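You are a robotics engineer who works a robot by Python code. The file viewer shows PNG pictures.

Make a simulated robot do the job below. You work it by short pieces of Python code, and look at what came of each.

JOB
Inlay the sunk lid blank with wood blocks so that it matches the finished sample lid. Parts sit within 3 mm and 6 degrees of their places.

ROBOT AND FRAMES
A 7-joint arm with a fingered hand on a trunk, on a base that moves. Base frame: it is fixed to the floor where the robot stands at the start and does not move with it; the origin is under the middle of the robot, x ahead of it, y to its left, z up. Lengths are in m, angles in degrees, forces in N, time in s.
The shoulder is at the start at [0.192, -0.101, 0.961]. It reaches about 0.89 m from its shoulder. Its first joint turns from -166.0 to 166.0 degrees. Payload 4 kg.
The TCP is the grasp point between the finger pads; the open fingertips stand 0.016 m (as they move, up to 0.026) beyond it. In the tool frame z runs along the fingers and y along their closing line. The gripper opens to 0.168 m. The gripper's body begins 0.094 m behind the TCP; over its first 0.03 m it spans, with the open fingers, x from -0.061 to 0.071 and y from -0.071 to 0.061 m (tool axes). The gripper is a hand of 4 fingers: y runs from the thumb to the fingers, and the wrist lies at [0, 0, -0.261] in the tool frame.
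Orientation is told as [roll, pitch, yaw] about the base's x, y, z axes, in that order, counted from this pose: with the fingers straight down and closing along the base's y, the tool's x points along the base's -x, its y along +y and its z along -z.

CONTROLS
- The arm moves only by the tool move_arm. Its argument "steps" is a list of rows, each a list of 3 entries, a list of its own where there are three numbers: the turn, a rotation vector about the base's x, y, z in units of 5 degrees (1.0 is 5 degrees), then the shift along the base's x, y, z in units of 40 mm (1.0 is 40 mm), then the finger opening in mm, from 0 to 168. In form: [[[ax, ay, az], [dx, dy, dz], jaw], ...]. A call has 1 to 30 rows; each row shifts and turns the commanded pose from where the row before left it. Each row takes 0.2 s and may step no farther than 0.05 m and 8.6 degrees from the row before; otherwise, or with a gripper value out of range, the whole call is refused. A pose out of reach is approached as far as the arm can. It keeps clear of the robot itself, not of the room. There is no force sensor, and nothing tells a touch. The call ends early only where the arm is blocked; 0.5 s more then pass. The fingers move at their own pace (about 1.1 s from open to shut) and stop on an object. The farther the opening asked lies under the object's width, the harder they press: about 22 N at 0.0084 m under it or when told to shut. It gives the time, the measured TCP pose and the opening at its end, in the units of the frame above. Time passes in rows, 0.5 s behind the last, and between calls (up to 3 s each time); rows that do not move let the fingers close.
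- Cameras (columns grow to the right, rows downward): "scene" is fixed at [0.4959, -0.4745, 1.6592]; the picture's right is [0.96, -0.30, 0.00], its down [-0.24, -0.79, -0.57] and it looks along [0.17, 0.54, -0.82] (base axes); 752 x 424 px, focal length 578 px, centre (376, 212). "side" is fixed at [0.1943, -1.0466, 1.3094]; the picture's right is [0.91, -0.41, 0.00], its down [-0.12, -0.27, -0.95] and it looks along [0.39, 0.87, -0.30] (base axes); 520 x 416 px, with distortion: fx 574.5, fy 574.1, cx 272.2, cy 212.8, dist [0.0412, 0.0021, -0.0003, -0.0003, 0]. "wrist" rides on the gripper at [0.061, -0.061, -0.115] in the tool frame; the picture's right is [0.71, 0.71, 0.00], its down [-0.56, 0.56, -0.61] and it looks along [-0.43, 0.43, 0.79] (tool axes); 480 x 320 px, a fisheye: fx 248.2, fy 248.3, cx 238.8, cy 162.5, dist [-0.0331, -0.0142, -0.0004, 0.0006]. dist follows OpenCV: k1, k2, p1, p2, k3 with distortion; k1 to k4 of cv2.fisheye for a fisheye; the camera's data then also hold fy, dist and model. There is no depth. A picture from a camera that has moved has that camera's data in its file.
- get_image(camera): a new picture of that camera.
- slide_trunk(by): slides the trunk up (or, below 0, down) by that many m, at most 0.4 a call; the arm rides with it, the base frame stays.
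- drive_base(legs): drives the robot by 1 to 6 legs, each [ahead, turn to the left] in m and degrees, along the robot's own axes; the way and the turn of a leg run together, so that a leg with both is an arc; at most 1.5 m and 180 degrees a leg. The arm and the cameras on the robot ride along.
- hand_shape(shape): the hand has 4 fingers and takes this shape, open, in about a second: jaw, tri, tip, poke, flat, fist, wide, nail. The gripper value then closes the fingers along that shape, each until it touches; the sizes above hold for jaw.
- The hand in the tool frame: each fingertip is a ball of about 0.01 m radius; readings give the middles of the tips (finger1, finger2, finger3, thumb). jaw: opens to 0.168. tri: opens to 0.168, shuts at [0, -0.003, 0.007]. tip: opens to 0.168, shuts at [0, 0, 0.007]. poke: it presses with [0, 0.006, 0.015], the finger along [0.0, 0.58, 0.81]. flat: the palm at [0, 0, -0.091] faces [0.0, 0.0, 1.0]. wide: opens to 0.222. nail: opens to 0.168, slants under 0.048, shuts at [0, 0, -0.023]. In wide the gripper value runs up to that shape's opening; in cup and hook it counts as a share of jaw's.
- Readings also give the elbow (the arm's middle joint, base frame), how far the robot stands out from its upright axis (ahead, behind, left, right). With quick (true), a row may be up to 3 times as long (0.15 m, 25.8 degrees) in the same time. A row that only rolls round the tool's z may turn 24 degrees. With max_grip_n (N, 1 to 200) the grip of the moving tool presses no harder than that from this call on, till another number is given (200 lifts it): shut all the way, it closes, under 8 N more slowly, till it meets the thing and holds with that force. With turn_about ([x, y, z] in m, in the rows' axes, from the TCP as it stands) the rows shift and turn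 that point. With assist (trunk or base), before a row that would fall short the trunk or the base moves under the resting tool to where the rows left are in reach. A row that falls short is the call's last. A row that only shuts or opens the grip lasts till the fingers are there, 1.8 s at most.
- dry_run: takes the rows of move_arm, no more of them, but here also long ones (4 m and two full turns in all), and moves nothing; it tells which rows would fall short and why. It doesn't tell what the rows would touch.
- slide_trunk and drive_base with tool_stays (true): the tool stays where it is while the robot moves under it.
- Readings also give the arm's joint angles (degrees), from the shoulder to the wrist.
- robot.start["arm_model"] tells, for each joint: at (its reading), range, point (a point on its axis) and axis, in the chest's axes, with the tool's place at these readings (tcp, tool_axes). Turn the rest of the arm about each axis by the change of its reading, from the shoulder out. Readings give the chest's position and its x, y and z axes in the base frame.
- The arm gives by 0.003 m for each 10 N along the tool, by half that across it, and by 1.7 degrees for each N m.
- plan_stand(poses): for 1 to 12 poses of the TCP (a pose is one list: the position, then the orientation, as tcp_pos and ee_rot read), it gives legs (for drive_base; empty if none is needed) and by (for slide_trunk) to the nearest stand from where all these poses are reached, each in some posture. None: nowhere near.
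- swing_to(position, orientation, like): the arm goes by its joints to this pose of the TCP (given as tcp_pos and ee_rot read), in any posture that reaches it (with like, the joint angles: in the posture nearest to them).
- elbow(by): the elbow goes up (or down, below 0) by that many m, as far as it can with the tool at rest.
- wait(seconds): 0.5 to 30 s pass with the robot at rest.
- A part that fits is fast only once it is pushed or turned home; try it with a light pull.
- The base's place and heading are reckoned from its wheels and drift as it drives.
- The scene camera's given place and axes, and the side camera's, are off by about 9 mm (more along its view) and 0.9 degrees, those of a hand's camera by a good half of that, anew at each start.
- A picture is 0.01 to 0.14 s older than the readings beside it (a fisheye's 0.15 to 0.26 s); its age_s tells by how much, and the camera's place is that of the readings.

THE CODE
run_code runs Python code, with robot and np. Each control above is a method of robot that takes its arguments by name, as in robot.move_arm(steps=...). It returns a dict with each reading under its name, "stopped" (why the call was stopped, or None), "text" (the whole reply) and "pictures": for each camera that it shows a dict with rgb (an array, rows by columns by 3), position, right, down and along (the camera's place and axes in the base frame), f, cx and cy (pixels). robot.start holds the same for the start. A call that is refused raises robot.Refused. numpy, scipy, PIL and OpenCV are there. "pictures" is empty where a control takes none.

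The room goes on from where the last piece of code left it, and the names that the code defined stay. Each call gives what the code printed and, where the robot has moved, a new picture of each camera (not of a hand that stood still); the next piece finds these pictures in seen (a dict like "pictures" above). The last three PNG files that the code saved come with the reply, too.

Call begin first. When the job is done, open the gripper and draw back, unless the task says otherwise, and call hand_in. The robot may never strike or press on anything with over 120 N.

Request:
begin()

```text
The code runs in /workdir/runs/start0.
time_s: 0.0
tcp_pos: [0.4297, -0.1548, 1.1152]
ee_rot: [0.0, 0.0, 0.0]
gripper_width: 0.168
shape: jaw
fingertips: [[0.0929, 0.0, 0.0073], [0.0002, 0.0929, 0.007], [-0.0929, -0.0005, 0.0068], [0.0004, -0.0934, 0.0068]]
joint angles: [37.3, -24.4, -15.5, 98.1, 0.0, 97.4, -102.9]
elbow: [0.1572, -0.0925, 1.3043]
trunk travel left (down, up): [-0.525, 0.065]
robot x, y, heading: [0.002, 0.0033, -0.0]
stands out: [0.535, 0.255, 0.267, 0.267]
chest position: [-0.001, 0.0005, 1.0406]
chest axes: [[1.0, 0.0, 0.0], [0.0, 1.0, 0.0], [0.0, 0.0, 1.0]]
at 0 s; pictures: scene, wrist, side
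```

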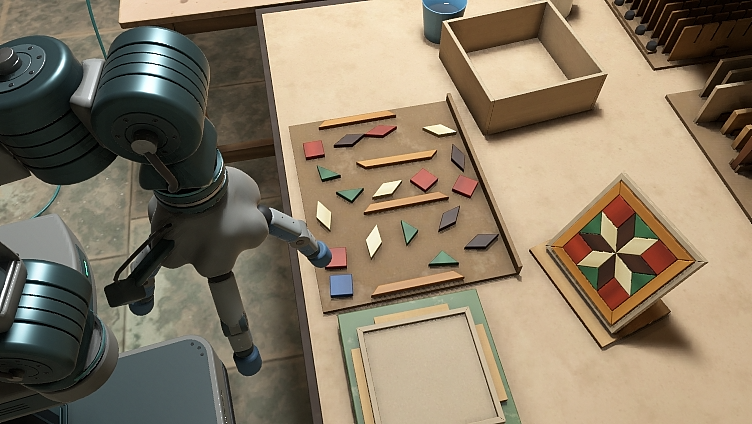

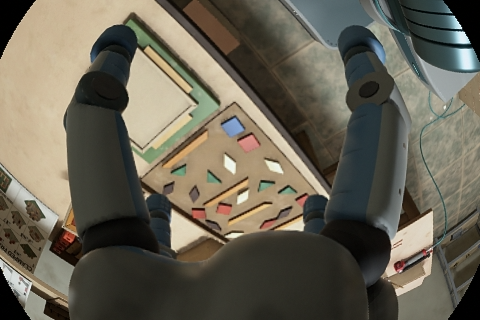

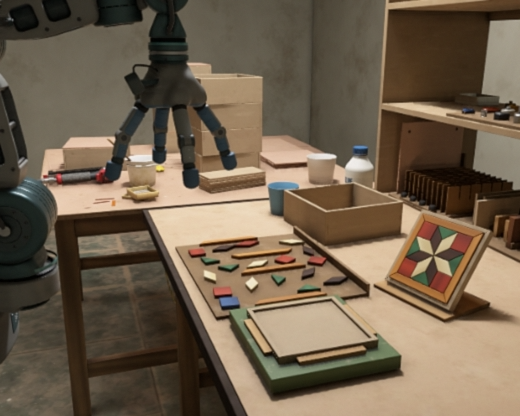

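```python
import time, cv2, os
from PIL import Image
s=robot.start
for k,v in s.items():
    if k not in('pictures','text'): print(k, v)
for k,p in s['pictures'].items():
    print(k,{a:(b if a!='rgb' else b.shape) for a,b in p.items()})
def crop(img,x0,y0,x1,y1,sc,name):
    c=img[y0:y1,x0:x1]
    c=cv2.resize(c,None,fx=sc,fy=sc,interpolation=cv2.INTER_CUBIC)
    Image.fromarray(c).save(name)
sc=s['pictures']['scene']['rgb']
crop(sc,520,160,720,360,5,'sample.png')
crop(sc,280,85,530,320,4,'tray.png')
crop(s['pictures']['side']['rgb'],160,190,510,410,3,'side.png')
print(os.getcwd())
```

```text
stopped None
time_s 0.0
tcp_pos [0.4297, -0.1548, 1.1152]
ee_rot [0.0, 0.0, 0.0]
gripper_width 0.168
shape jaw
fingertips [[0.0929, 0.0, 0.0073], [0.0002, 0.0929, 0.007], [-0.0929, -0.0005, 0.0068], [0.0004, -0.0934, 0.0068]]
joint angles [37.3, -24.4, -15.5, 98.1, 0.0, 97.4, -102.9]
elbow [0.1572, -0.0925, 1.3043]
trunk travel left (down, up) [-0.525, 0.065]
robot x, y, heading [0.002, 0.0033, -0.0]
stands out [0.535, 0.255, 0.267, 0.267]
chest position [-0.001, 0.0005, 1.0406]
chest axes [[1.0, 0.0, 0.0], [0.0, 1.0, 0.0], [0.0, 0.0, 1.0]]
arm_model {'at': [37.32, -24.44, -15.48, 98.09, 0.02, 97.39, -102.91], 'range': [[-164.0, 164.0], [-135.0, 135.0], [-84.0, 118.0], [2.0, 147.0], [-84.0, 84.0], [-115.0, 115.0], [-172.0, 172.0]], 'point': [[0.06, 0.0, -0.1597], [0.192, -0.1006, -0.0797], [0.192, -0.1006, 0.0001], [0.1575, -0.0927, 0.2624], [0.3575, -0.1385, 0.3253], [0.4299, -0.1551, 0.3349], [0.4299, -0.1551, 0.2649]], 'axis': [[0.0, 0.0, -1.0], [0.0, 0.0, -1.0], [0.223, 0.9748, 0.0], [0.223, 0.9748, 0.0], [0.1254, -0.0287, -0.9917], [0.2232, 0.9748, 0.0], [0.0, 0.0, -1.0]], 'slides': [False, False, False, False, False, False, False], 'tcp': [0.4299, -0.155, 0.0741], 'tool_axes':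 [[-1.0, -0.0001, 0.0], [-0.0001, 1.0, 0.0], [0.0, 0.0, -1.0]]}
scene {'position': array([ 0.4959, -0.4745,  1.6592]), 'right': array([ 0.9552, -0.296 ,  0.    ]), 'down': array([-0.2438, -0.787 , -0.5667]), 'along': array([ 0.1677,  0.5413, -0.8239]), 'f': 578.4, 'cx': 376.0, 'cy': 212.0, 'age_s': 0.115, 'rgb': (424, 752, 3)}
wrist {'position': array([ 0.3694, -0.2154,  1.2314]), 'right': array([-7.089e-01,  7.053e-01, -5.000e-04]), 'down': array([0.5563, 0.5595, 0.6144]), 'along': array([ 0.4337,  0.4353, -0.789 ]), 'f': 248.2, 'cx': 238.8, 'cy': 162.5, 'fy': 248.3, 'dist': array([-0.0331, -0.0142, -0.0004,  0.0006]), 'model': 'fisheye', 'age_s': 0.192, 'rgb': (320, 480, 3)}
side {'position': array([ 0.1943, -1.0466,  1.3094]), 'right': array([ 0.9128, -0.4083,  0.    ]), 'down': array([-0.1214, -0.2714, -0.9548]), 'along': array([ 0.3899,  0.8716, -0.2973]), 'f': 574.5, 'cx': 272.2, 'cy': 212.8, 'fy': 574.1, 'dist': array([ 0.0412,  0.0021, -0.0003, -0.0003,  0.    ]), 'model': 'radial', 'age_s': 0.088, 'rgb': (416, 520, 3)}
/workdir/runs/start0
at 0 s; pictures: sample.png, tray.png, side.png
```

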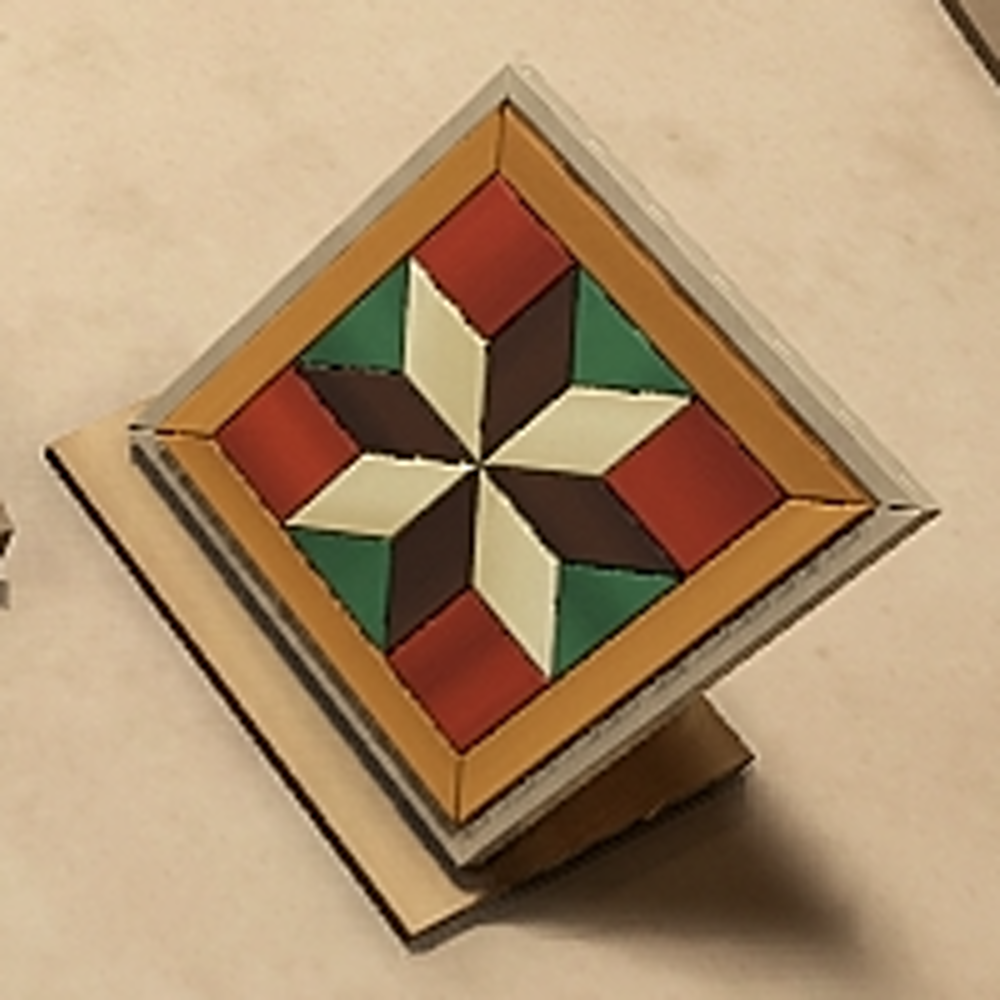

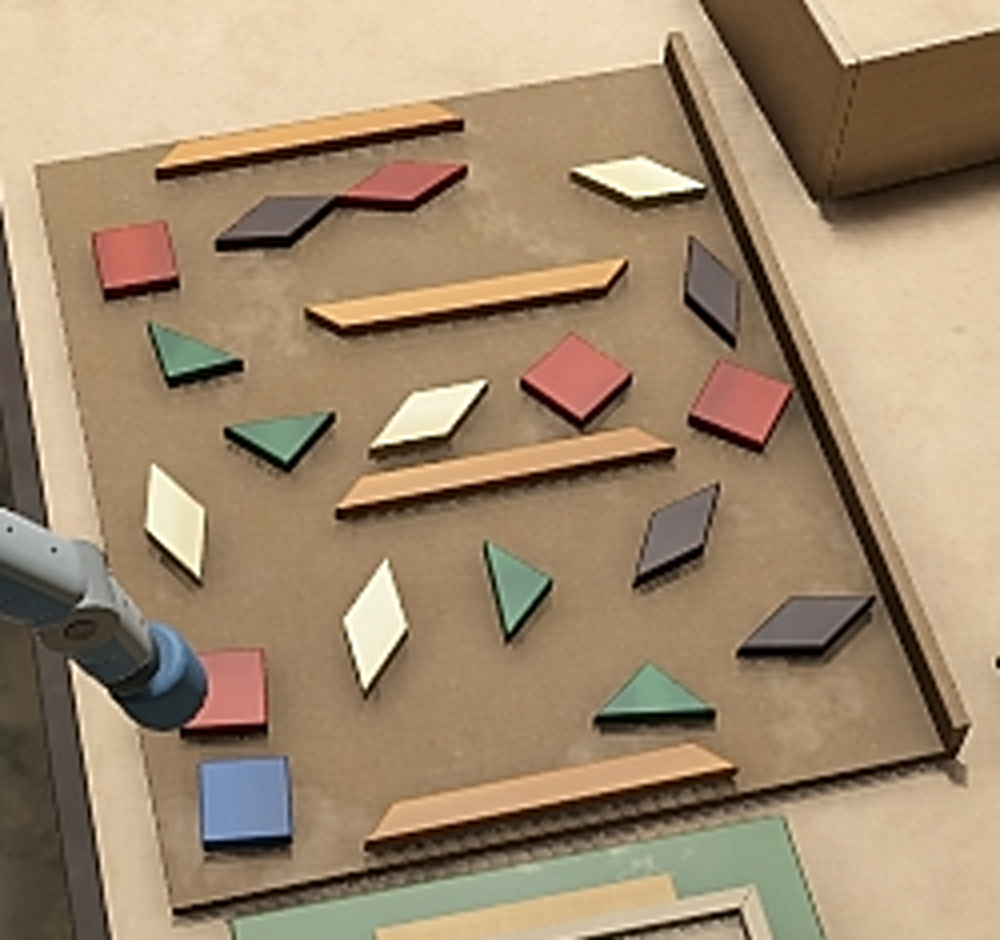

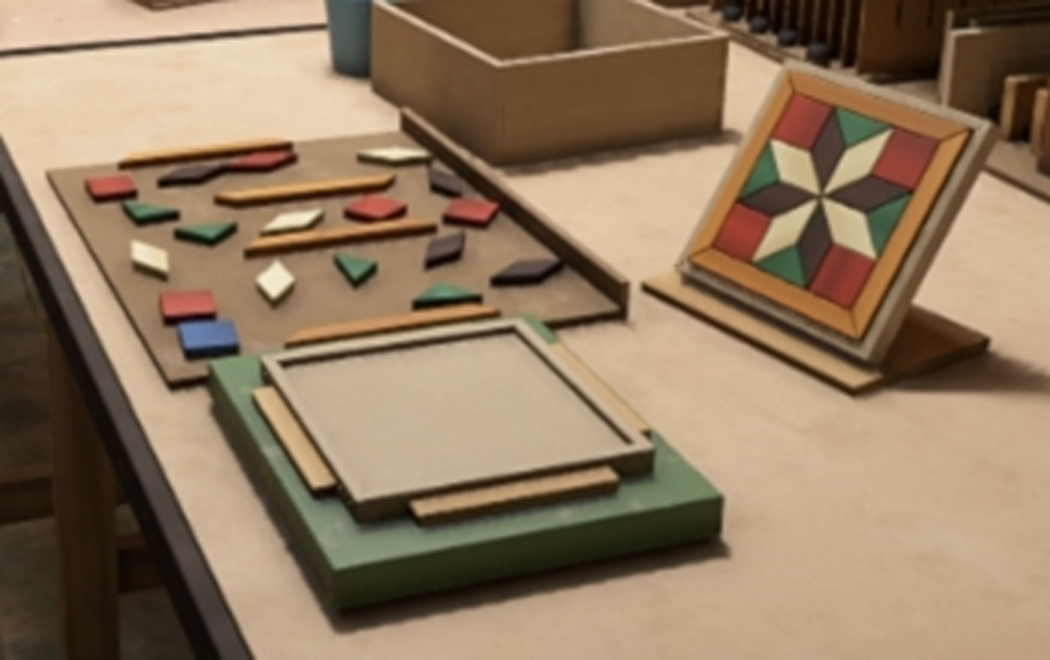

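```python
from scipy.spatial.transform import Rotation as Rot
from scipy.optimize import least_squares
def camR(p): return np.stack([p['right'],p['down'],p['along']],1)
def ray(p,uv):
    uv=np.atleast_2d(np.array(uv,float))
    K=np.array([[p['f'],0,p['cx']],[0,p.get('fy',p['f']),p['cy']],[0,0,1]])
    m=p.get('model')
    if m=='fisheye':
        xd=(uv[:,0]-K[0,2])/K[0,0]; yd=(uv[:,1]-K[1,2])/K[1,1]
        rd=np.hypot(xd,yd); th=rd.copy(); k=p['dist']
        for i in range(20):
            t2=th*th
            f=th*(1+k[0]*t2+k[1]*t2**2+k[2]*t2**3+k[3]*t2**4)-rd
            df=1+3*k[0]*t2+5*k[1]*t2**2+7*k[2]*t2**3+9*k[3]*t2**4
            th-=f/df
        s_=np.sin(th)/np.maximum(rd,1e-12)
        d=np.stack([xd*s_,yd*s_,np.cos(th)],1)
    else:
        n=cv2.undistortPoints(uv.reshape(-1,1,2),K,np.array(p['dist']) if m=='radial' else None).reshape(-1,2)
        d=np.c_[n,np.ones(len(n))]
    d=d@camR(p).T
    return d/np.linalg.norm(d,axis=1,keepdims=True)
def proj(p,X):
    X=np.atleast_2d(np.array(X,float)); c=(X-p['position'])@np.linalg.inv(camR(p)).T
    m=p.get('model'); fx=p['f']; fy=p.get('fy',fx)
    if m=='fisheye':
        r=np.hypot(c[:,0],c[:,1]); th=np.arctan2(r,c[:,2]); k=p['dist']; t2=th*th
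        rd=th*(1+k[0]*t2+k[1]*t2**2+k[2]*t2**3+k[3]*t2**4); s_=rd/np.maximum(r,1e-12)
        x=c[:,0]*s_; y=c[:,1]*s_
    else:
        x=c[:,0]/c[:,2]; y=c[:,1]/c[:,2]
        if m=='radial':
            k=p['dist']; r2=x*x+y*y; g=1+k[0]*r2+k[1]*r2**2+k[4]*r2**3
            x,y=x*g+2*k[2]*x*y+k[3]*(r2+2*x*x), y*g+k[2]*(r2+2*y*y)+2*k[3]*x*y
    return np.stack([x*fx+p['cx'],y*fy+p['cy']],1)
def onz(p,uv,z):
    d=ray(p,uv); t=(z-p['position'][2])/d[:,2]
    return p['position']+d*t[:,None]
def tri(obs):
    A=np.zeros((3,3));b=np.zeros(3)
    for p,uv in obs:
        d=ray(p,uv)[0]; M=np.eye(3)-np.outer(d,d); A+=M; b+=M@p['position']
    X=np.linalg.solve(A,b)
    return X,[np.round(proj(p,X)[0]-uv,1) for p,uv in obs]
np.set_printoptions(precision=4,suppress=True,linewidth=160)
P0=s['pictures']
def T(a): return (280+(a[0]+.5)/4-.5,85+(a[1]+.5)/4-.5)
def S(a): return (160+(a[0]+.5)/3-.5,190+(a[1]+.5)/3-.5)
for n,a,b in [('tray nl',(175,910),(168,380)),('tray far l',(35,165),(46,172)),('tray nr',(955,755),(627,316)),('green fl',(232,922),(209,362)),('green fr',(783,817),(535,316)),('blue',(245,800),(207,333)),('lid fr',(752,886),(521,318))]:
    print(n,*tri([(P0['scene'],T(a)),(P0['side'],S(b))]))
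crop(sc,320,270,540,424,5,'blank.png')
```

```text
tray nl [ 0.5249 -0.0517  0.7652] [array([-5.5, -0.7]), array([4.6, 0.5])]
tray far l [0.5593 0.3901 0.7556] [array([-4.7, -0.8]), array([3.7, 0.7])]
tray nr [ 0.8714 -0.0782  0.7585] [array([-5.4, -0.7]), array([ 4.3, -0.3])]
green fl [ 0.5458 -0.073   0.7843] [array([-5.1, -0.7]), array([4.2, 0.4])]
green fr [ 0.7808 -0.095   0.7827] [array([-4.6, -0.7]), array([ 3.7, -0.1])]
blue [ 0.5656 -0.0161  0.776 ] [array([-5.3, -0.7]), array([4.4, 0.4])]
lid fr [ 0.7502 -0.1279  0.8014] [array([-5. , -0.7]), array([ 4. , -0.1])]
at 0 s; pictures: blank.png
```

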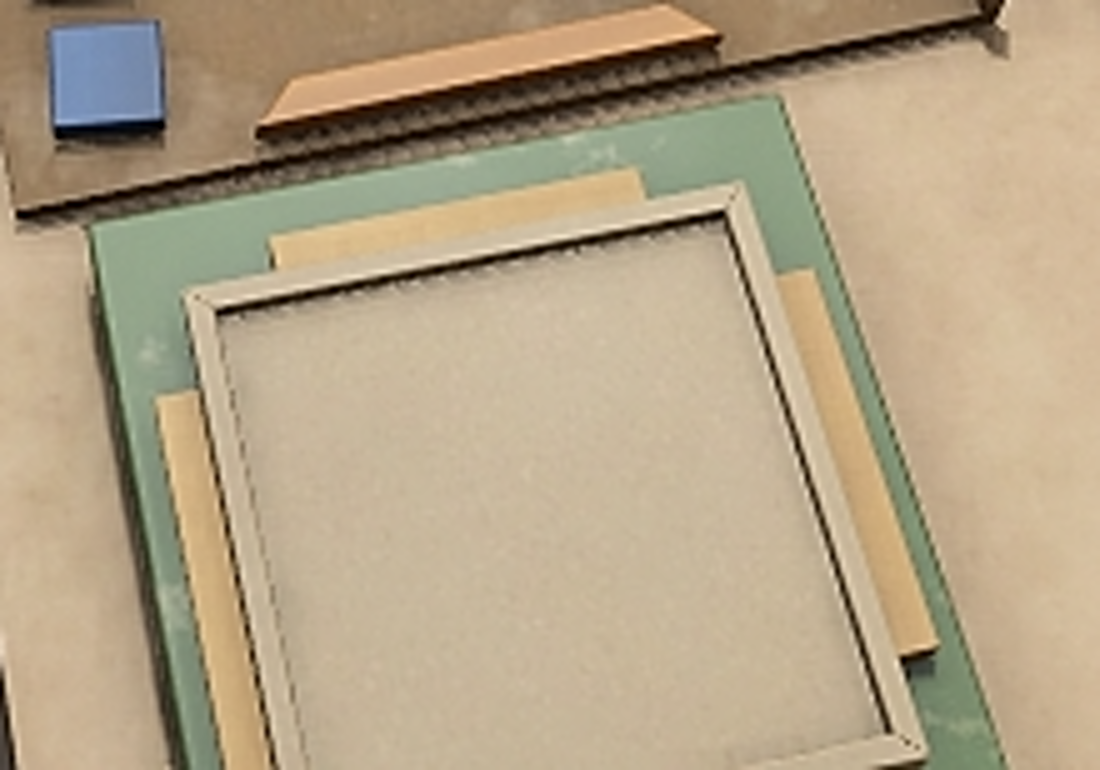

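```python
pcs={'S1':(310,138),'S2':(467,298),'S3':(505,470),'S4':(550,795),'R1':(135,258),'R2':(577,378),'R3':(740,402),'R4':(225,688),'G1':(185,355),'G2':(283,435),'G3':(515,585),'G4':(655,697),'C1':(638,178),'C2':(430,415),'C3':(177,520),'C4':(377,625),'D1':(278,218),'D2':(713,288),'D3':(678,532),'D4':(805,622),'xr':(402,182),'xb':(245,798)}
rough={k:onz(P0['scene'],T(v),0.768)[0] for k,v in pcs.items()}
for k,v in rough.items(): print(k,v)
def B(a): return (320+(a[0]+.5)/5-.5,270+(a[1]+.5)/5-.5)
print(onz(P0['scene'],[B((215,310)),B((727,208)),B((890,735))],0.80))
poses=[[*rough[k][:2],0.77,0,0,0] for k in ['S1','C1','D2','R3','D4','R1','R4']]+[[0.58,-0.29,0.8,0,0,0],[0.74,-0.3,0.8,0,0,0],[0.58,-0.13,0.8,0,0,0]]
r=robot.plan_stand(poses=poses); print(r['text'])
poses=[p[:2]+[0.87]+p[3:] for p in poses]
r=robot.plan_stand(poses=poses); print(r['text'])
```

```text
S1 [0.7095 0.3491 0.768 ]
S2 [0.754  0.2213 0.768 ]
S3 [0.738  0.1159 0.768 ]
S4 [ 0.7008 -0.0526  0.768 ]
R1 [0.602  0.2958 0.768 ]
R2 [0.7893 0.1576 0.768 ]
R3 [0.8595 0.1205 0.768 ]
R4 [0.5808 0.0402 0.768 ]
G1 [0.6106 0.2279 0.768 ]
G2 [0.6433 0.1668 0.768 ]
G3 [0.7215 0.0535 0.768 ]
G4 [ 0.7615 -0.0206  0.768 ]
C1 [0.8641 0.2716 0.768 ]
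C2 [0.7141 0.1574 0.768 ]
C3 [0.5827 0.1341 0.768 ]
C4 [0.6549 0.0516 0.768 ]
D1 [0.6783 0.3003 0.768 ]
D2 [0.8737 0.191  0.768 ]
D3 [0.8033 0.0587 0.768 ]
D4 [ 0.8403 -0.0042  0.768 ]
xr [0.7464 0.3051 0.768 ]
xb [ 0.5749 -0.0151  0.768 ]
[[ 0.5828 -0.1226  0.8   ]
 [ 0.7504 -0.138   0.8   ]
 [ 0.7327 -0.3062  0.8   ]]
legs: [[0.0, 33.7], [0.2704, 0.0], [0.0, -33.7]]
by: -0.1
legs: [[0.0, 33.7], [0.2704, 0.0], [0.0, -33.7]]
by: 0.0
at 0 s; pictures: scene, wrist, side
```

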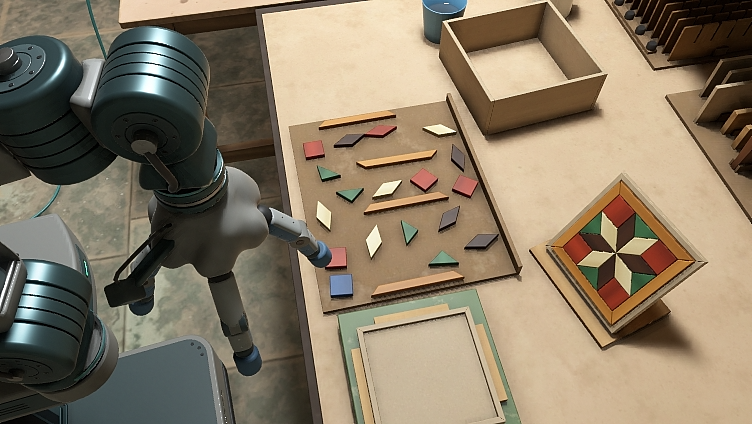

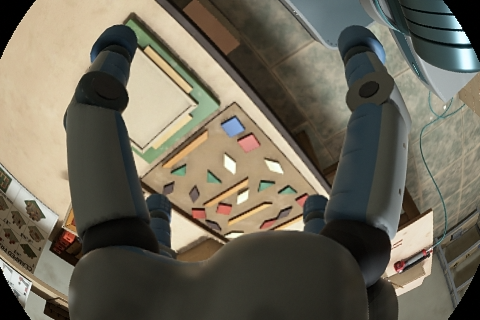

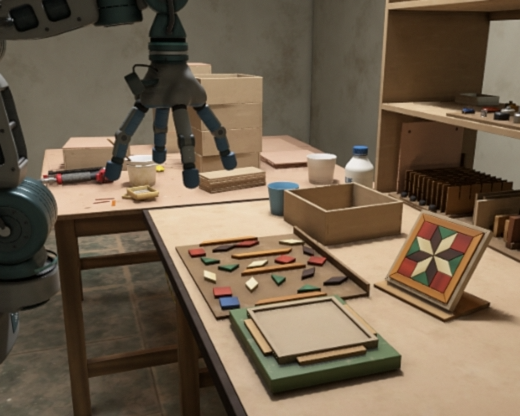

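```python
print('edge',onz(P0['scene'],[(258,14),(290,250),(313,420)],0.755))
for z in (0.2,0.3,0.4): print('base',z,onz(P0['scene'],[(205,340),(228,420)],z))
print('side edge',onz(P0['side'],[(146,212),(190,320),(232,410)],0.755))
print('leg',onz(P0['side'],[(195,410)],0.5))
crop(P0['side']['rgb'],0,0,520,416,2,'side.png')
crop(P0['scene']['rgb'],0,0,376,424,2,'sc.png')
```

```text
edge [[ 0.5767  0.7759  0.755 ]
 [ 0.506   0.0858  0.755 ]
 [ 0.4748 -0.2189  0.755 ]]
base 0.2 [[ 0.2367  0.2243  0.2   ]
 [ 0.2625 -0.0002  0.2   ]]
base 0.3 [[ 0.2544  0.1765  0.3   ]
 [ 0.2785 -0.0327  0.3   ]]
base 0.4 [[ 0.2722  0.1286  0.4   ]
 [ 0.2945 -0.0652  0.4   ]]
side edge [[ 0.5502  0.7543  0.755 ]
 [ 0.4708 -0.0207  0.755 ]
 [ 0.4475 -0.3291  0.755 ]]
leg [[0.4883 0.0353 0.5   ]]
at 0 s; pictures: side.png, sc.png
```

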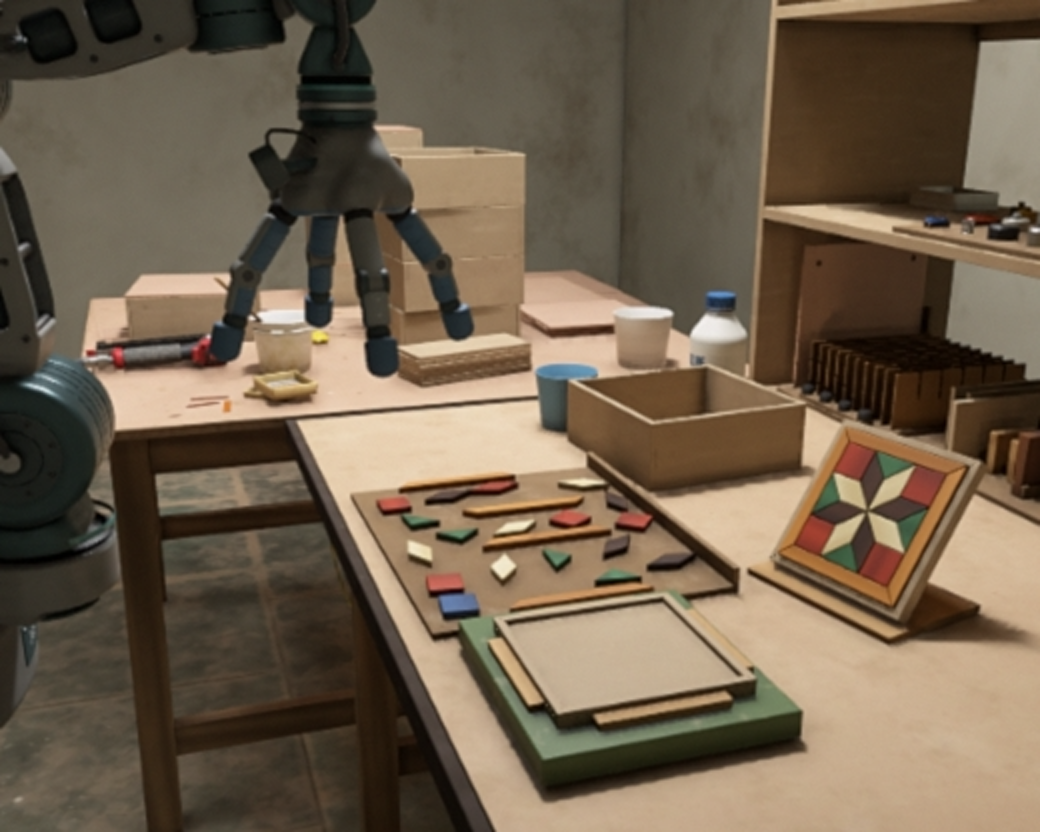

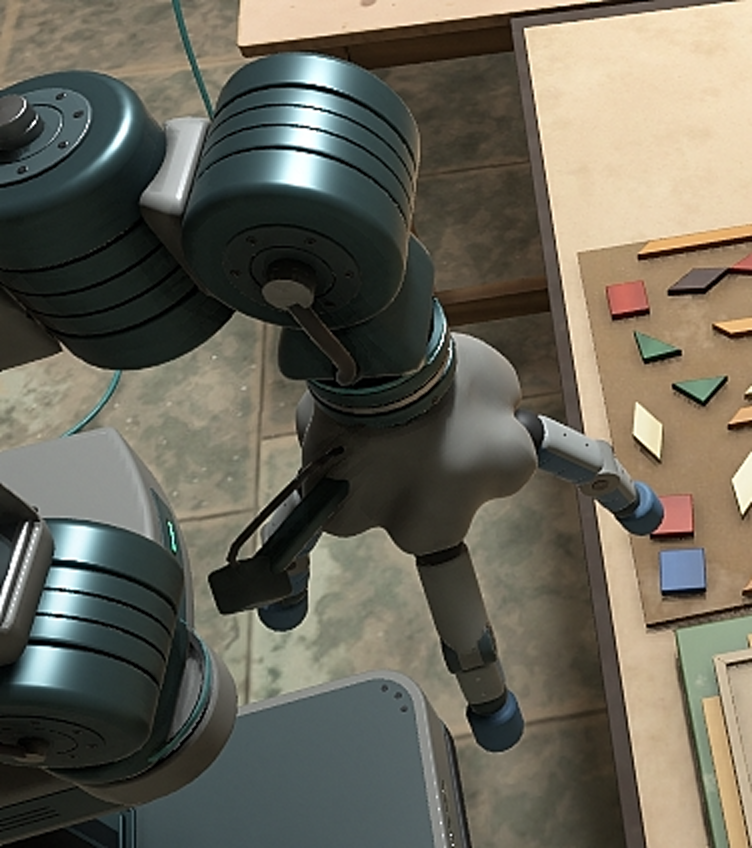

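```python
r=robot.drive_base(legs=[[0.19,0]]); print(r['text'])
r=robot.hand_shape(shape='nail'); print(r['text'])
```

```text
time_s: 1.9
tcp_pos: [0.6279, -0.1545, 1.1154]
ee_rot: [0.0, 0.0, 0.1]
gripper_width: 0.168
shape: jaw
fingertips: [[0.0929, 0.0, 0.0073], [0.0002, 0.0929, 0.007], [-0.0929, -0.0005, 0.0068], [0.0004, -0.0934, 0.0068]]
joint angles: [37.3, -24.4, -15.5, 98.1, 0.0, 97.4, -102.9]
elbow: [0.3563, -0.0914, 1.3022]
trunk travel left (down, up): [-0.525, 0.065]
robot x, y, heading: [0.1951, 0.0039, 0.0]
stands out: [0.535, 0.255, 0.267, 0.267]
chest position: [0.1975, 0.0001, 1.0407]
chest axes: [[1.0, 0.0012, 0.0002], [-0.0012, 1.0, 0.0], [-0.0002, 0.0, 1.0]]
time_s: 2.8
tcp_pos: [0.6279, -0.1545, 1.1153]
ee_rot: [0.0, 0.0, 0.1]
gripper_width: 0.168
shape: nail
fingertips: [[0.1214, 0.0001, -0.0108], [0.0002, 0.0929, 0.007], [-0.1219, 0.0006, -0.0111], [0.0004, -0.0934, 0.0068]]
joint angles: [37.3, -24.4, -15.5, 98.1, 0.0, 97.4, -102.9]
elbow: [0.3563, -0.0914, 1.3022]
trunk travel left (down, up): [-0.525, 0.065]
robot x, y, heading: [0.1949, 0.0039, 0.0]
stands out: [0.566, 0.255, 0.267, 0.267]
chest position: [0.1975, -0.0, 1.0407]
chest axes: [[1.0, 0.0012, 0.0], [-0.0012, 1.0, 0.0], [0.0, 0.0, 1.0]]
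at 3 s; pictures: scene, wrist, side
```

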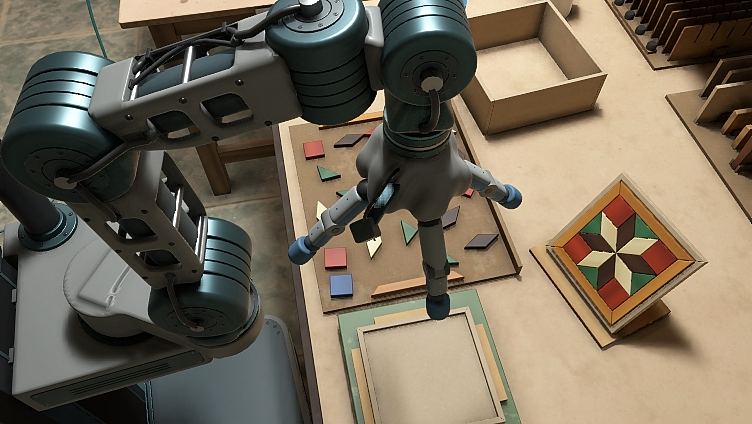

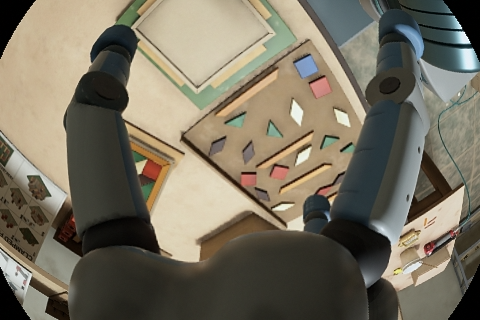

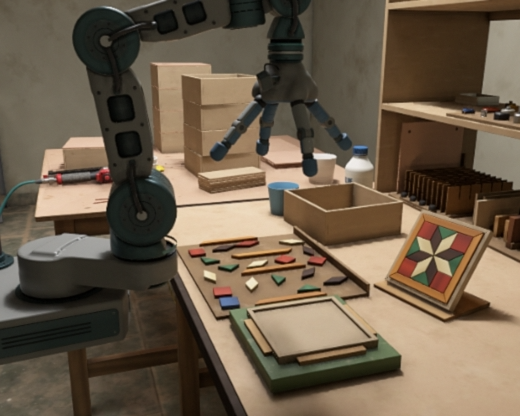

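```python
import pickle
R0=np.diag([-1.,1.,-1.])
def Rtool(rpy): return Rot.from_euler('xyz',rpy,degrees=True).as_matrix()@R0
ST={'r':r,'jaw':168.0}
LOG=[]
def note(r):
    ST['r']=r
    if r.get('stopped'): print('STOPPED:',r['stopped'])
    return r
def cur(): 
    r=ST['r']; return np.array(r['tcp_pos']),np.array(r['ee_rot'])
def mv(rows,**kw):
    r=robot.move_arm(steps=rows,**kw); ST['jaw']=rows[-1][2]; return note(r)
def grip(j,n=1,**kw): return mv([[[0,0,0],[0,0,0],float(j)]]*n,**kw)
tipsN={}
for j in [100,70,60,54,48,44,40,36,32,28,24,20,16,12,8,0]:
    r=grip(j); tipsN[j]=np.array(r['fingertips'])
    print(j,r['gripper_width'],r['fingertips'][1],r['fingertips'][3],list(r['pictures'].keys()))
    if j in(60,40,24):
        a=robot.get_image(camera='side')['pictures']['side']['rgb']; 
        crop(a,200,60,360,190,6,f'nail{j}.png')
print(r['text'])
```

```text
100 0.1 [0.0005, 0.0605, 0.0071] [0.0004, -0.0591, 0.0067] []
70 0.0701 [0.0, 0.0457, 0.0047] [0.0001, -0.0441, 0.0043] []
60 0.0612 [-0.0004, 0.0364, -0.0074] [0.0, -0.0372, -0.0072] []
54 0.054 [0.0004, 0.0359, -0.0166] [0.0002, -0.036, -0.0157] []
48 0.0471 [0.0001, 0.0328, -0.0229] [0.0, -0.0328, -0.0225] []
44 0.0441 [-0.0011, 0.0309, -0.0242] [0.0006, -0.0318, -0.0233] []
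40 0.0399 [-0.0001, 0.0286, -0.0244] [-0.0005, -0.0282, -0.0231] []
36 0.0364 [0.0007, 0.0271, -0.0244] [0.0, -0.0277, -0.0242] []
32 0.0324 [-0.0001, 0.0243, -0.0241] [-0.0001, -0.0265, -0.0232] []
28 0.0279 [0.0005, 0.0242, -0.0232] [-0.0003, -0.0237, -0.023] []
24 0.0245 [0.0003, 0.0191, -0.0262] [-0.0001, -0.0198, -0.0261] []
20 0.0201 [0.0007, 0.0187, -0.0238] [-0.0001, -0.0199, -0.0227] []
16 0.016 [-0.0005, 0.0144, -0.0253] [0.0003, -0.0159, -0.0251] []
12 0.0115 [0.0, 0.0166, -0.0232] [-0.0011, -0.0152, -0.0228] []
8 0.0094 [-0.0005, 0.0109, -0.0265] [0.0002, -0.0119, -0.0258] []
0 0.0 [0.0001, 0.0058, -0.0249] [0.0, -0.0067, -0.0256] []
time_s: 18.5
tcp_pos: [0.628, -0.1545, 1.1153]
ee_rot: [0.0, 0.0, 0.1]
gripper_width: 0.0
shape: nail
fingertips: [[0.1179, 0.0, -0.0087], [0.0001, 0.0058, -0.0249], [-0.1192, -0.0004, -0.0083], [0.0, -0.0067, -0.0256]]
joint angles: [37.3, -24.4, -15.5, 98.1, 0.0, 97.4, -102.9]
elbow: [0.3563, -0.0914, 1.3022]
joints allow a turn about the tool's z of: [300.0, -80.0]
trunk travel left (down, up): [-0.525, 0.065]
robot x, y, heading: [0.1949, 0.0039, 0.0]
stands out: [0.562, 0.255, 0.267, 0.267]
chest position: [0.1976, -0.0, 1.0407]
chest axes: [[1.0, 0.0012, 0.0], [-0.0012, 1.0, 0.0], [0.0, 0.0, 1.0]]
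at 19 s; pictures: scene, wrist, side, nail60.png, nail40.png, nail24.png
```

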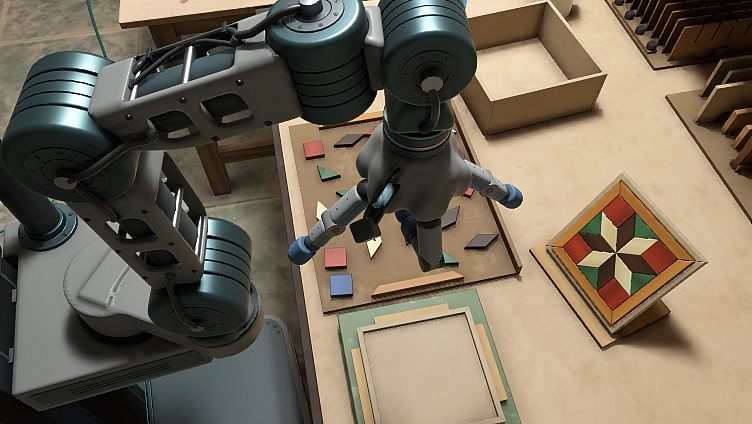

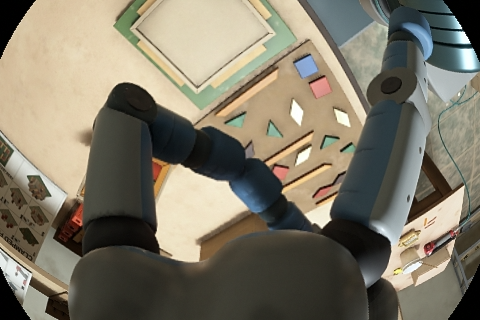

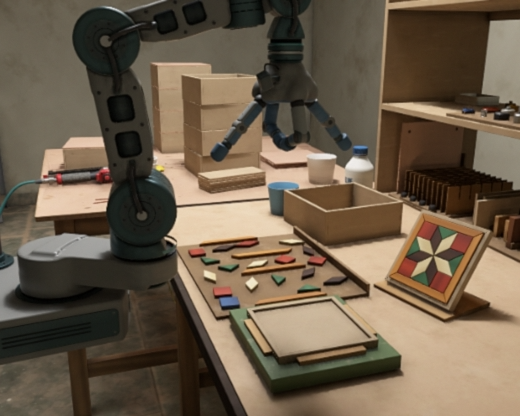

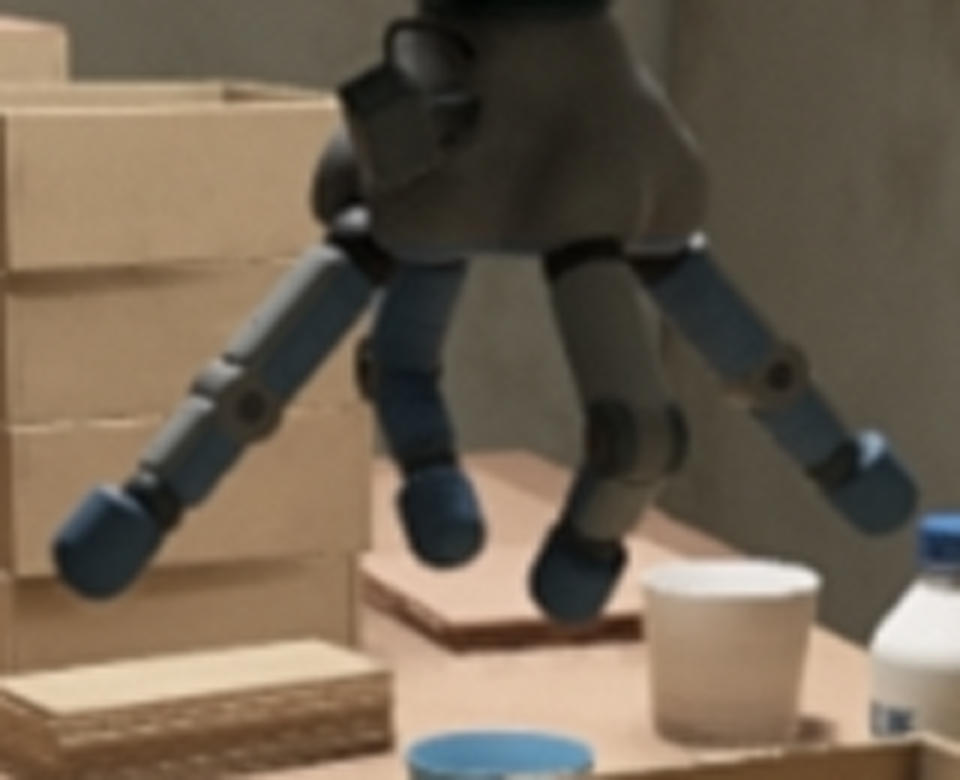

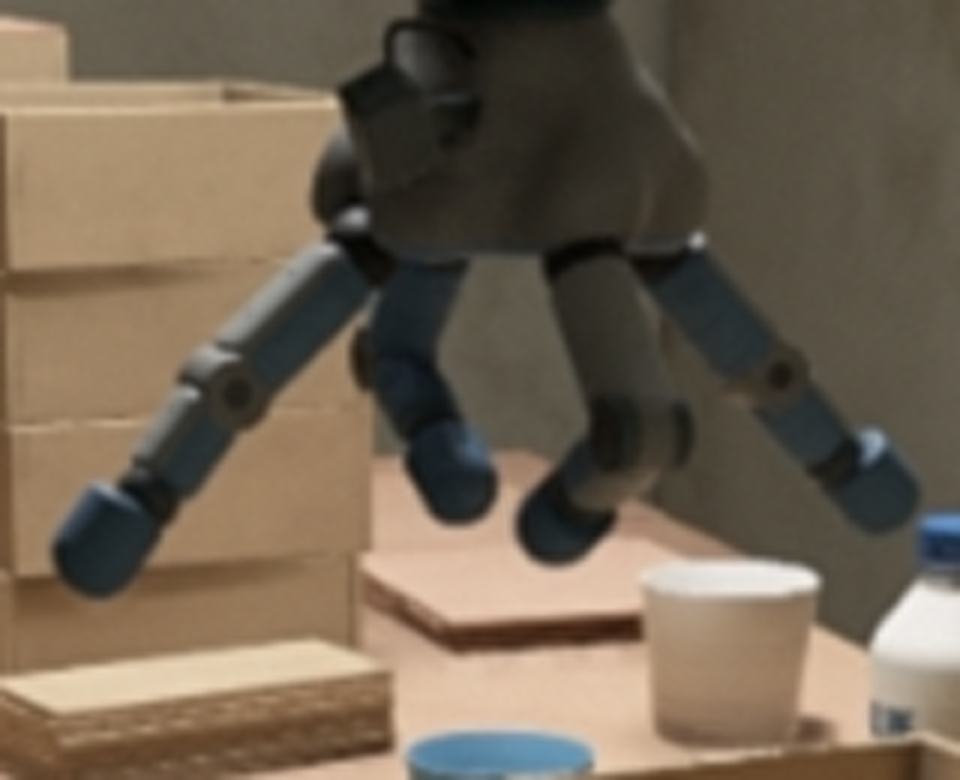

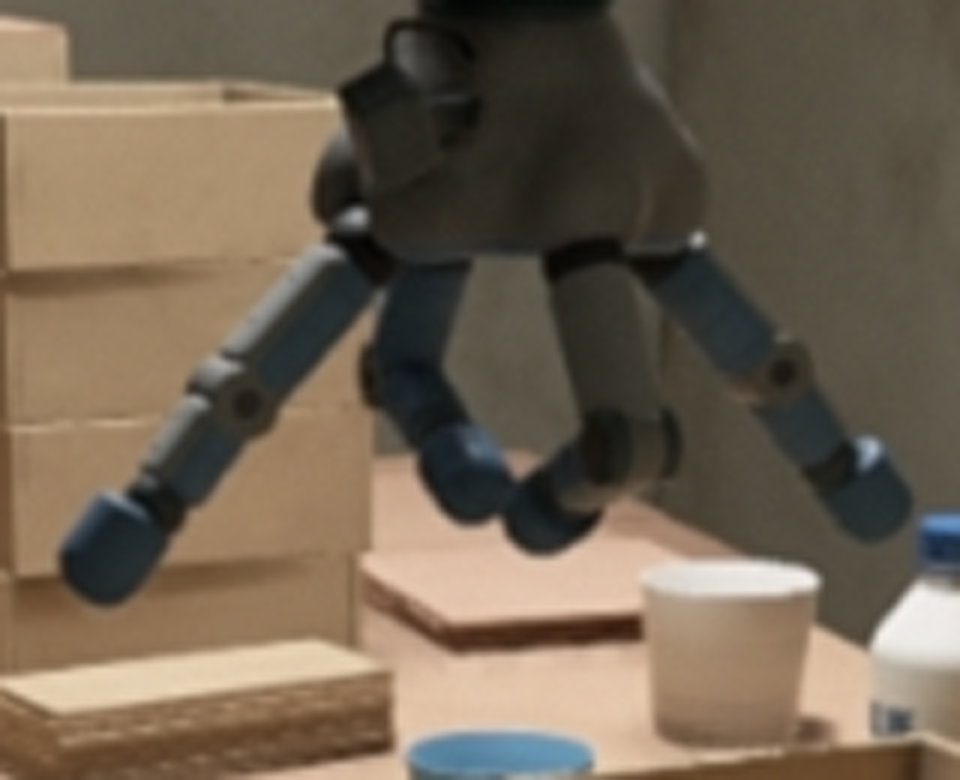

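```python
def rows_to(p0,Ra,p1,Rb,jaw,step=0.04,astep=7.5,nmin=1):
    dp=np.array(p1)-p0; rv=Rot.from_matrix(Rb@Ra.T).as_rotvec(degrees=True)
    n=max(nmin,int(np.ceil(np.linalg.norm(dp)/step)),int(np.ceil(np.linalg.norm(rv)/astep)))
    return [[list(map(float,rv/n/5)),list(map(float,dp/n/0.04)),float(jaw)] for _ in range(n)]
def goto(p,yaw=None,jaw=None,step=0.04,rp=(0,0),nmin=1,**kw):
    p0,e=cur()
    if jaw is None: jaw=ST['jaw']
    y0=ST.get('yaw',e[2]); y0=y0+((e[2]-y0+180)%360-180)
    if yaw is None: yaw=ST.get('yaw',e[2])
    # split so that yaw goes the unwrapped way
    n=max(nmin,int(np.ceil(np.linalg.norm(np.array(p)-p0)/step)),int(np.ceil((abs(yaw-y0)+abs(rp[0]-e[0])+abs(rp[1]-e[1]))/7.5)))
    rows=[];Rp=Rtool(e)
    for i in range(1,n+1):
        t=i/n; Rn=Rtool([e[0]+(rp[0]-e[0])*t,e[1]+(rp[1]-e[1])*t,y0+(yaw-y0)*t])
        rv=Rot.from_matrix(Rn@Rp.T).as_rotvec(degrees=True); Rp=Rn
        rows.append([list(map(float,rv/5)),list(map(float,(np.array(p)-p0)/n/0.04)),float(jaw)])
    for i in range(0,n,30):
        r=mv(rows[i:i+30],**kw)
        if r.get('stopped'): break
    ST['yaw']=yaw
    return r
def shape(sh):
    r=note(robot.hand_shape(shape=sh)); ST['jaw']=r['gripper_width']*1000; return r
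def snap(tag='',cam='wrist'):
    g=robot.get_image(camera=cam); p=dict(g['pictures'][cam])
    r=ST['r']; p['tcp']=np.array(g.get('tcp_pos',r['tcp_pos'])); p['rpy']=np.array(g.get('ee_rot',r['ee_rot'])); p['tag']=tag; p['tips']=r['fingertips']; p['q']=r['joint angles']; p['cam']=cam; p['jaw']=r['gripper_width']; p['shape']=r['shape']
    LOG.append(p); return p
r=shape('tip')
for j in [60,50,40,30,20,10,0]:
    r=grip(j); print(j,r['gripper_width'],r['fingertips'])
grip(168)
r=goto([0.65,-0.21,0.93],0); print(r['text'])
g=robot.get_image(camera='wrist'); print(g.keys()); print(g['text'])
```

```text
60 0.0587 [[0.1234, -0.0001, -0.0121], [0.0005, 0.0389, 0.0077], [-0.1258, 0.0001, -0.0127], [-0.0002, -0.0395, 0.0069]]
50 0.048 [[0.1244, -0.0003, -0.0133], [-0.0003, 0.034, 0.0072], [-0.1238, 0.0003, -0.0134], [-0.0005, -0.0338, 0.0068]]
40 0.0411 [[0.1247, 0.0001, -0.0117], [-0.0001, 0.0291, 0.0052], [-0.1238, 0.0003, -0.0134], [0.0008, -0.0298, 0.0072]]
30 0.0301 [[0.123, 0.0001, -0.0109], [-0.0004, 0.0201, 0.0038], [-0.1212, 0.0002, -0.0095], [-0.0005, -0.0198, 0.0051]]
20 0.0192 [[0.1223, 0.0006, -0.0112], [0.001, 0.0141, 0.0036], [-0.1211, 0.0003, -0.011], [0.0003, -0.0154, 0.005]]
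10 0.0099 [[0.1169, 0.0001, -0.0068], [0.0, 0.0063, 0.0033], [-0.1182, -0.0006, -0.0082], [0.0005, -0.0091, 0.0044]]
0 0.0 [[0.1185, 0.0, -0.0087], [-0.0002, 0.0062, 0.0063], [-0.1188, 0.0003, -0.0096], [0.0, -0.006, 0.0052]]
time_s: 31.9
tcp_pos: [0.6517, -0.2113, 0.9315]
ee_rot: [0.0, 0.0, 0.1]
gripper_width: 0.1681
shape: tip
fingertips: [[0.1239, 0.0, -0.0123], [-0.0001, 0.0945, 0.0068], [-0.1239, 0.0003, -0.0128], [0.0005, -0.0941, 0.0073]]
joint angles: [43.5, -24.0, -2.6, 122.8, -0.1, 59.8, -109.5]
elbow: [0.3985, -0.1231, 1.3032]
joints allow a turn about the tool's z of: [310.0, -70.0]
trunk travel left (down, up): [-0.525, 0.065]
robot x, y, heading: [0.1949, 0.0039, 0.0]
stands out: [0.591, 0.255, 0.267, 0.316]
chest position: [0.1977, -0.0001, 1.0407]
chest axes: [[1.0, 0.0012, -0.0001], [-0.0012, 1.0, 0.0001], [0.0001, -0.0001, 1.0]]
dict_keys(['stopped', 'text', 'taken', 'pictures'])
taken
at 32 s; pictures: scene, wrist, side
```

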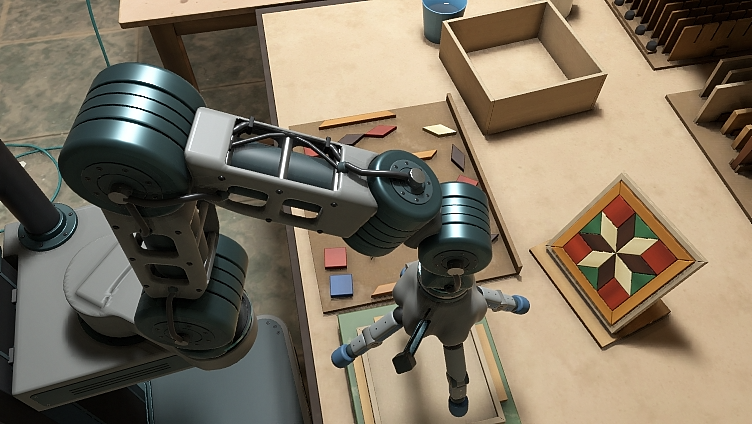

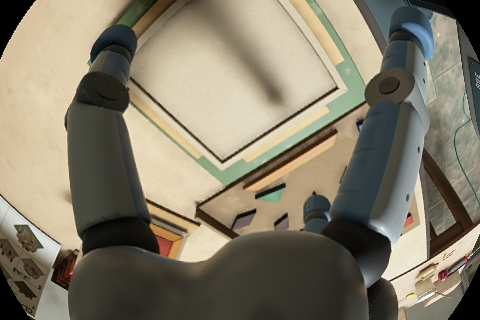

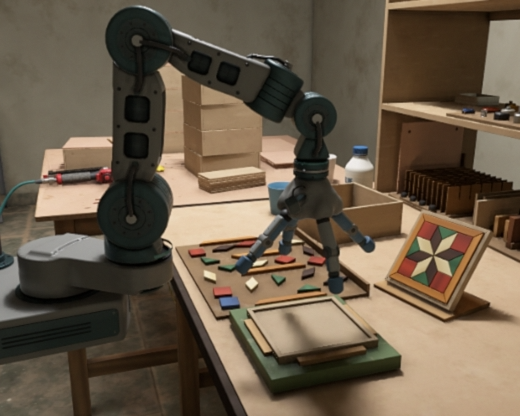

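```python
def look(p,yaw,tag='',rp=(0,0)):
    r=goto(p,yaw,rp=rp); 
    note(robot.wait(seconds=0.5))
    q=snap(tag); print(len(LOG)-1,tag,q['tcp'],q['rpy'],q['q']); return q
LC=np.array([0.655,-0.215])
for yaw,z,off in [(0,0.90,0.0),(-45,0.86,0.0),(-90,0.90,0.0),(-135,0.86,0.0),(-180,0.90,0.0),(-225,0.86,0.0),(-270,0.90,0)]:
    look([LC[0],LC[1],z],yaw,'lid')
def sheet(ps,name,cols=2,sc=1.0):
    ims=[cv2.resize(p['rgb'] if isinstance(p,dict) else p,None,fx=sc,fy=sc,interpolation=cv2.INTER_CUBIC) for p in ps]
    while len(ims)%cols: ims.append(np.zeros_like(ims[0]))
    Image.fromarray(np.vstack([np.hstack(ims[i:i+cols]) for i in range(0,len(ims),cols)])).save(name)
sheet(LOG,'s.png',3)
```

```text
0 lid [ 0.654  -0.2125  0.899 ] [0.  0.  0.1] [43.6, -23.9, 1.4, 125.4, 0.0, 53.2, -109.7]
1 lid [ 0.6532 -0.2171  0.8587] [  0.2   0.1 -45.3] [37.5, -13.6, 5.8, 129.7, -0.2, 44.6, -68.4]
2 lid [ 0.6538 -0.215   0.9   ] [ -0.1  -0.1 -90. ] [30.3, -3.1, -0.3, 127.1, 0.4, 53.1, -27.5]
3 lid [ 0.6563 -0.2164  0.8579] [  -0.1    0.  -135. ] [23.3, 8.0, 5.7, 129.4, 0.0, 44.9, 13.7]
4 lid [ 0.654  -0.2135  0.9014] [  0.1   0.1 180.1] [16.5, 18.9, 0.4, 125.8, -0.3, 53.6, 54.9]
5 lid [ 0.6575 -0.2159  0.8623] [ -0.2  -0.1 135. ] [10.0, 28.7, 7.8, 126.2, -0.3, 46.1, 96.7]
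6 lid [ 0.6528 -0.214   0.898 ] [ 0.1  0.1 89.9] [3.8, 37.7, 4.2, 122.2, 0.2, 53.5, 138.6]
at 47 s; pictures: scene, wrist, side, s.png
```

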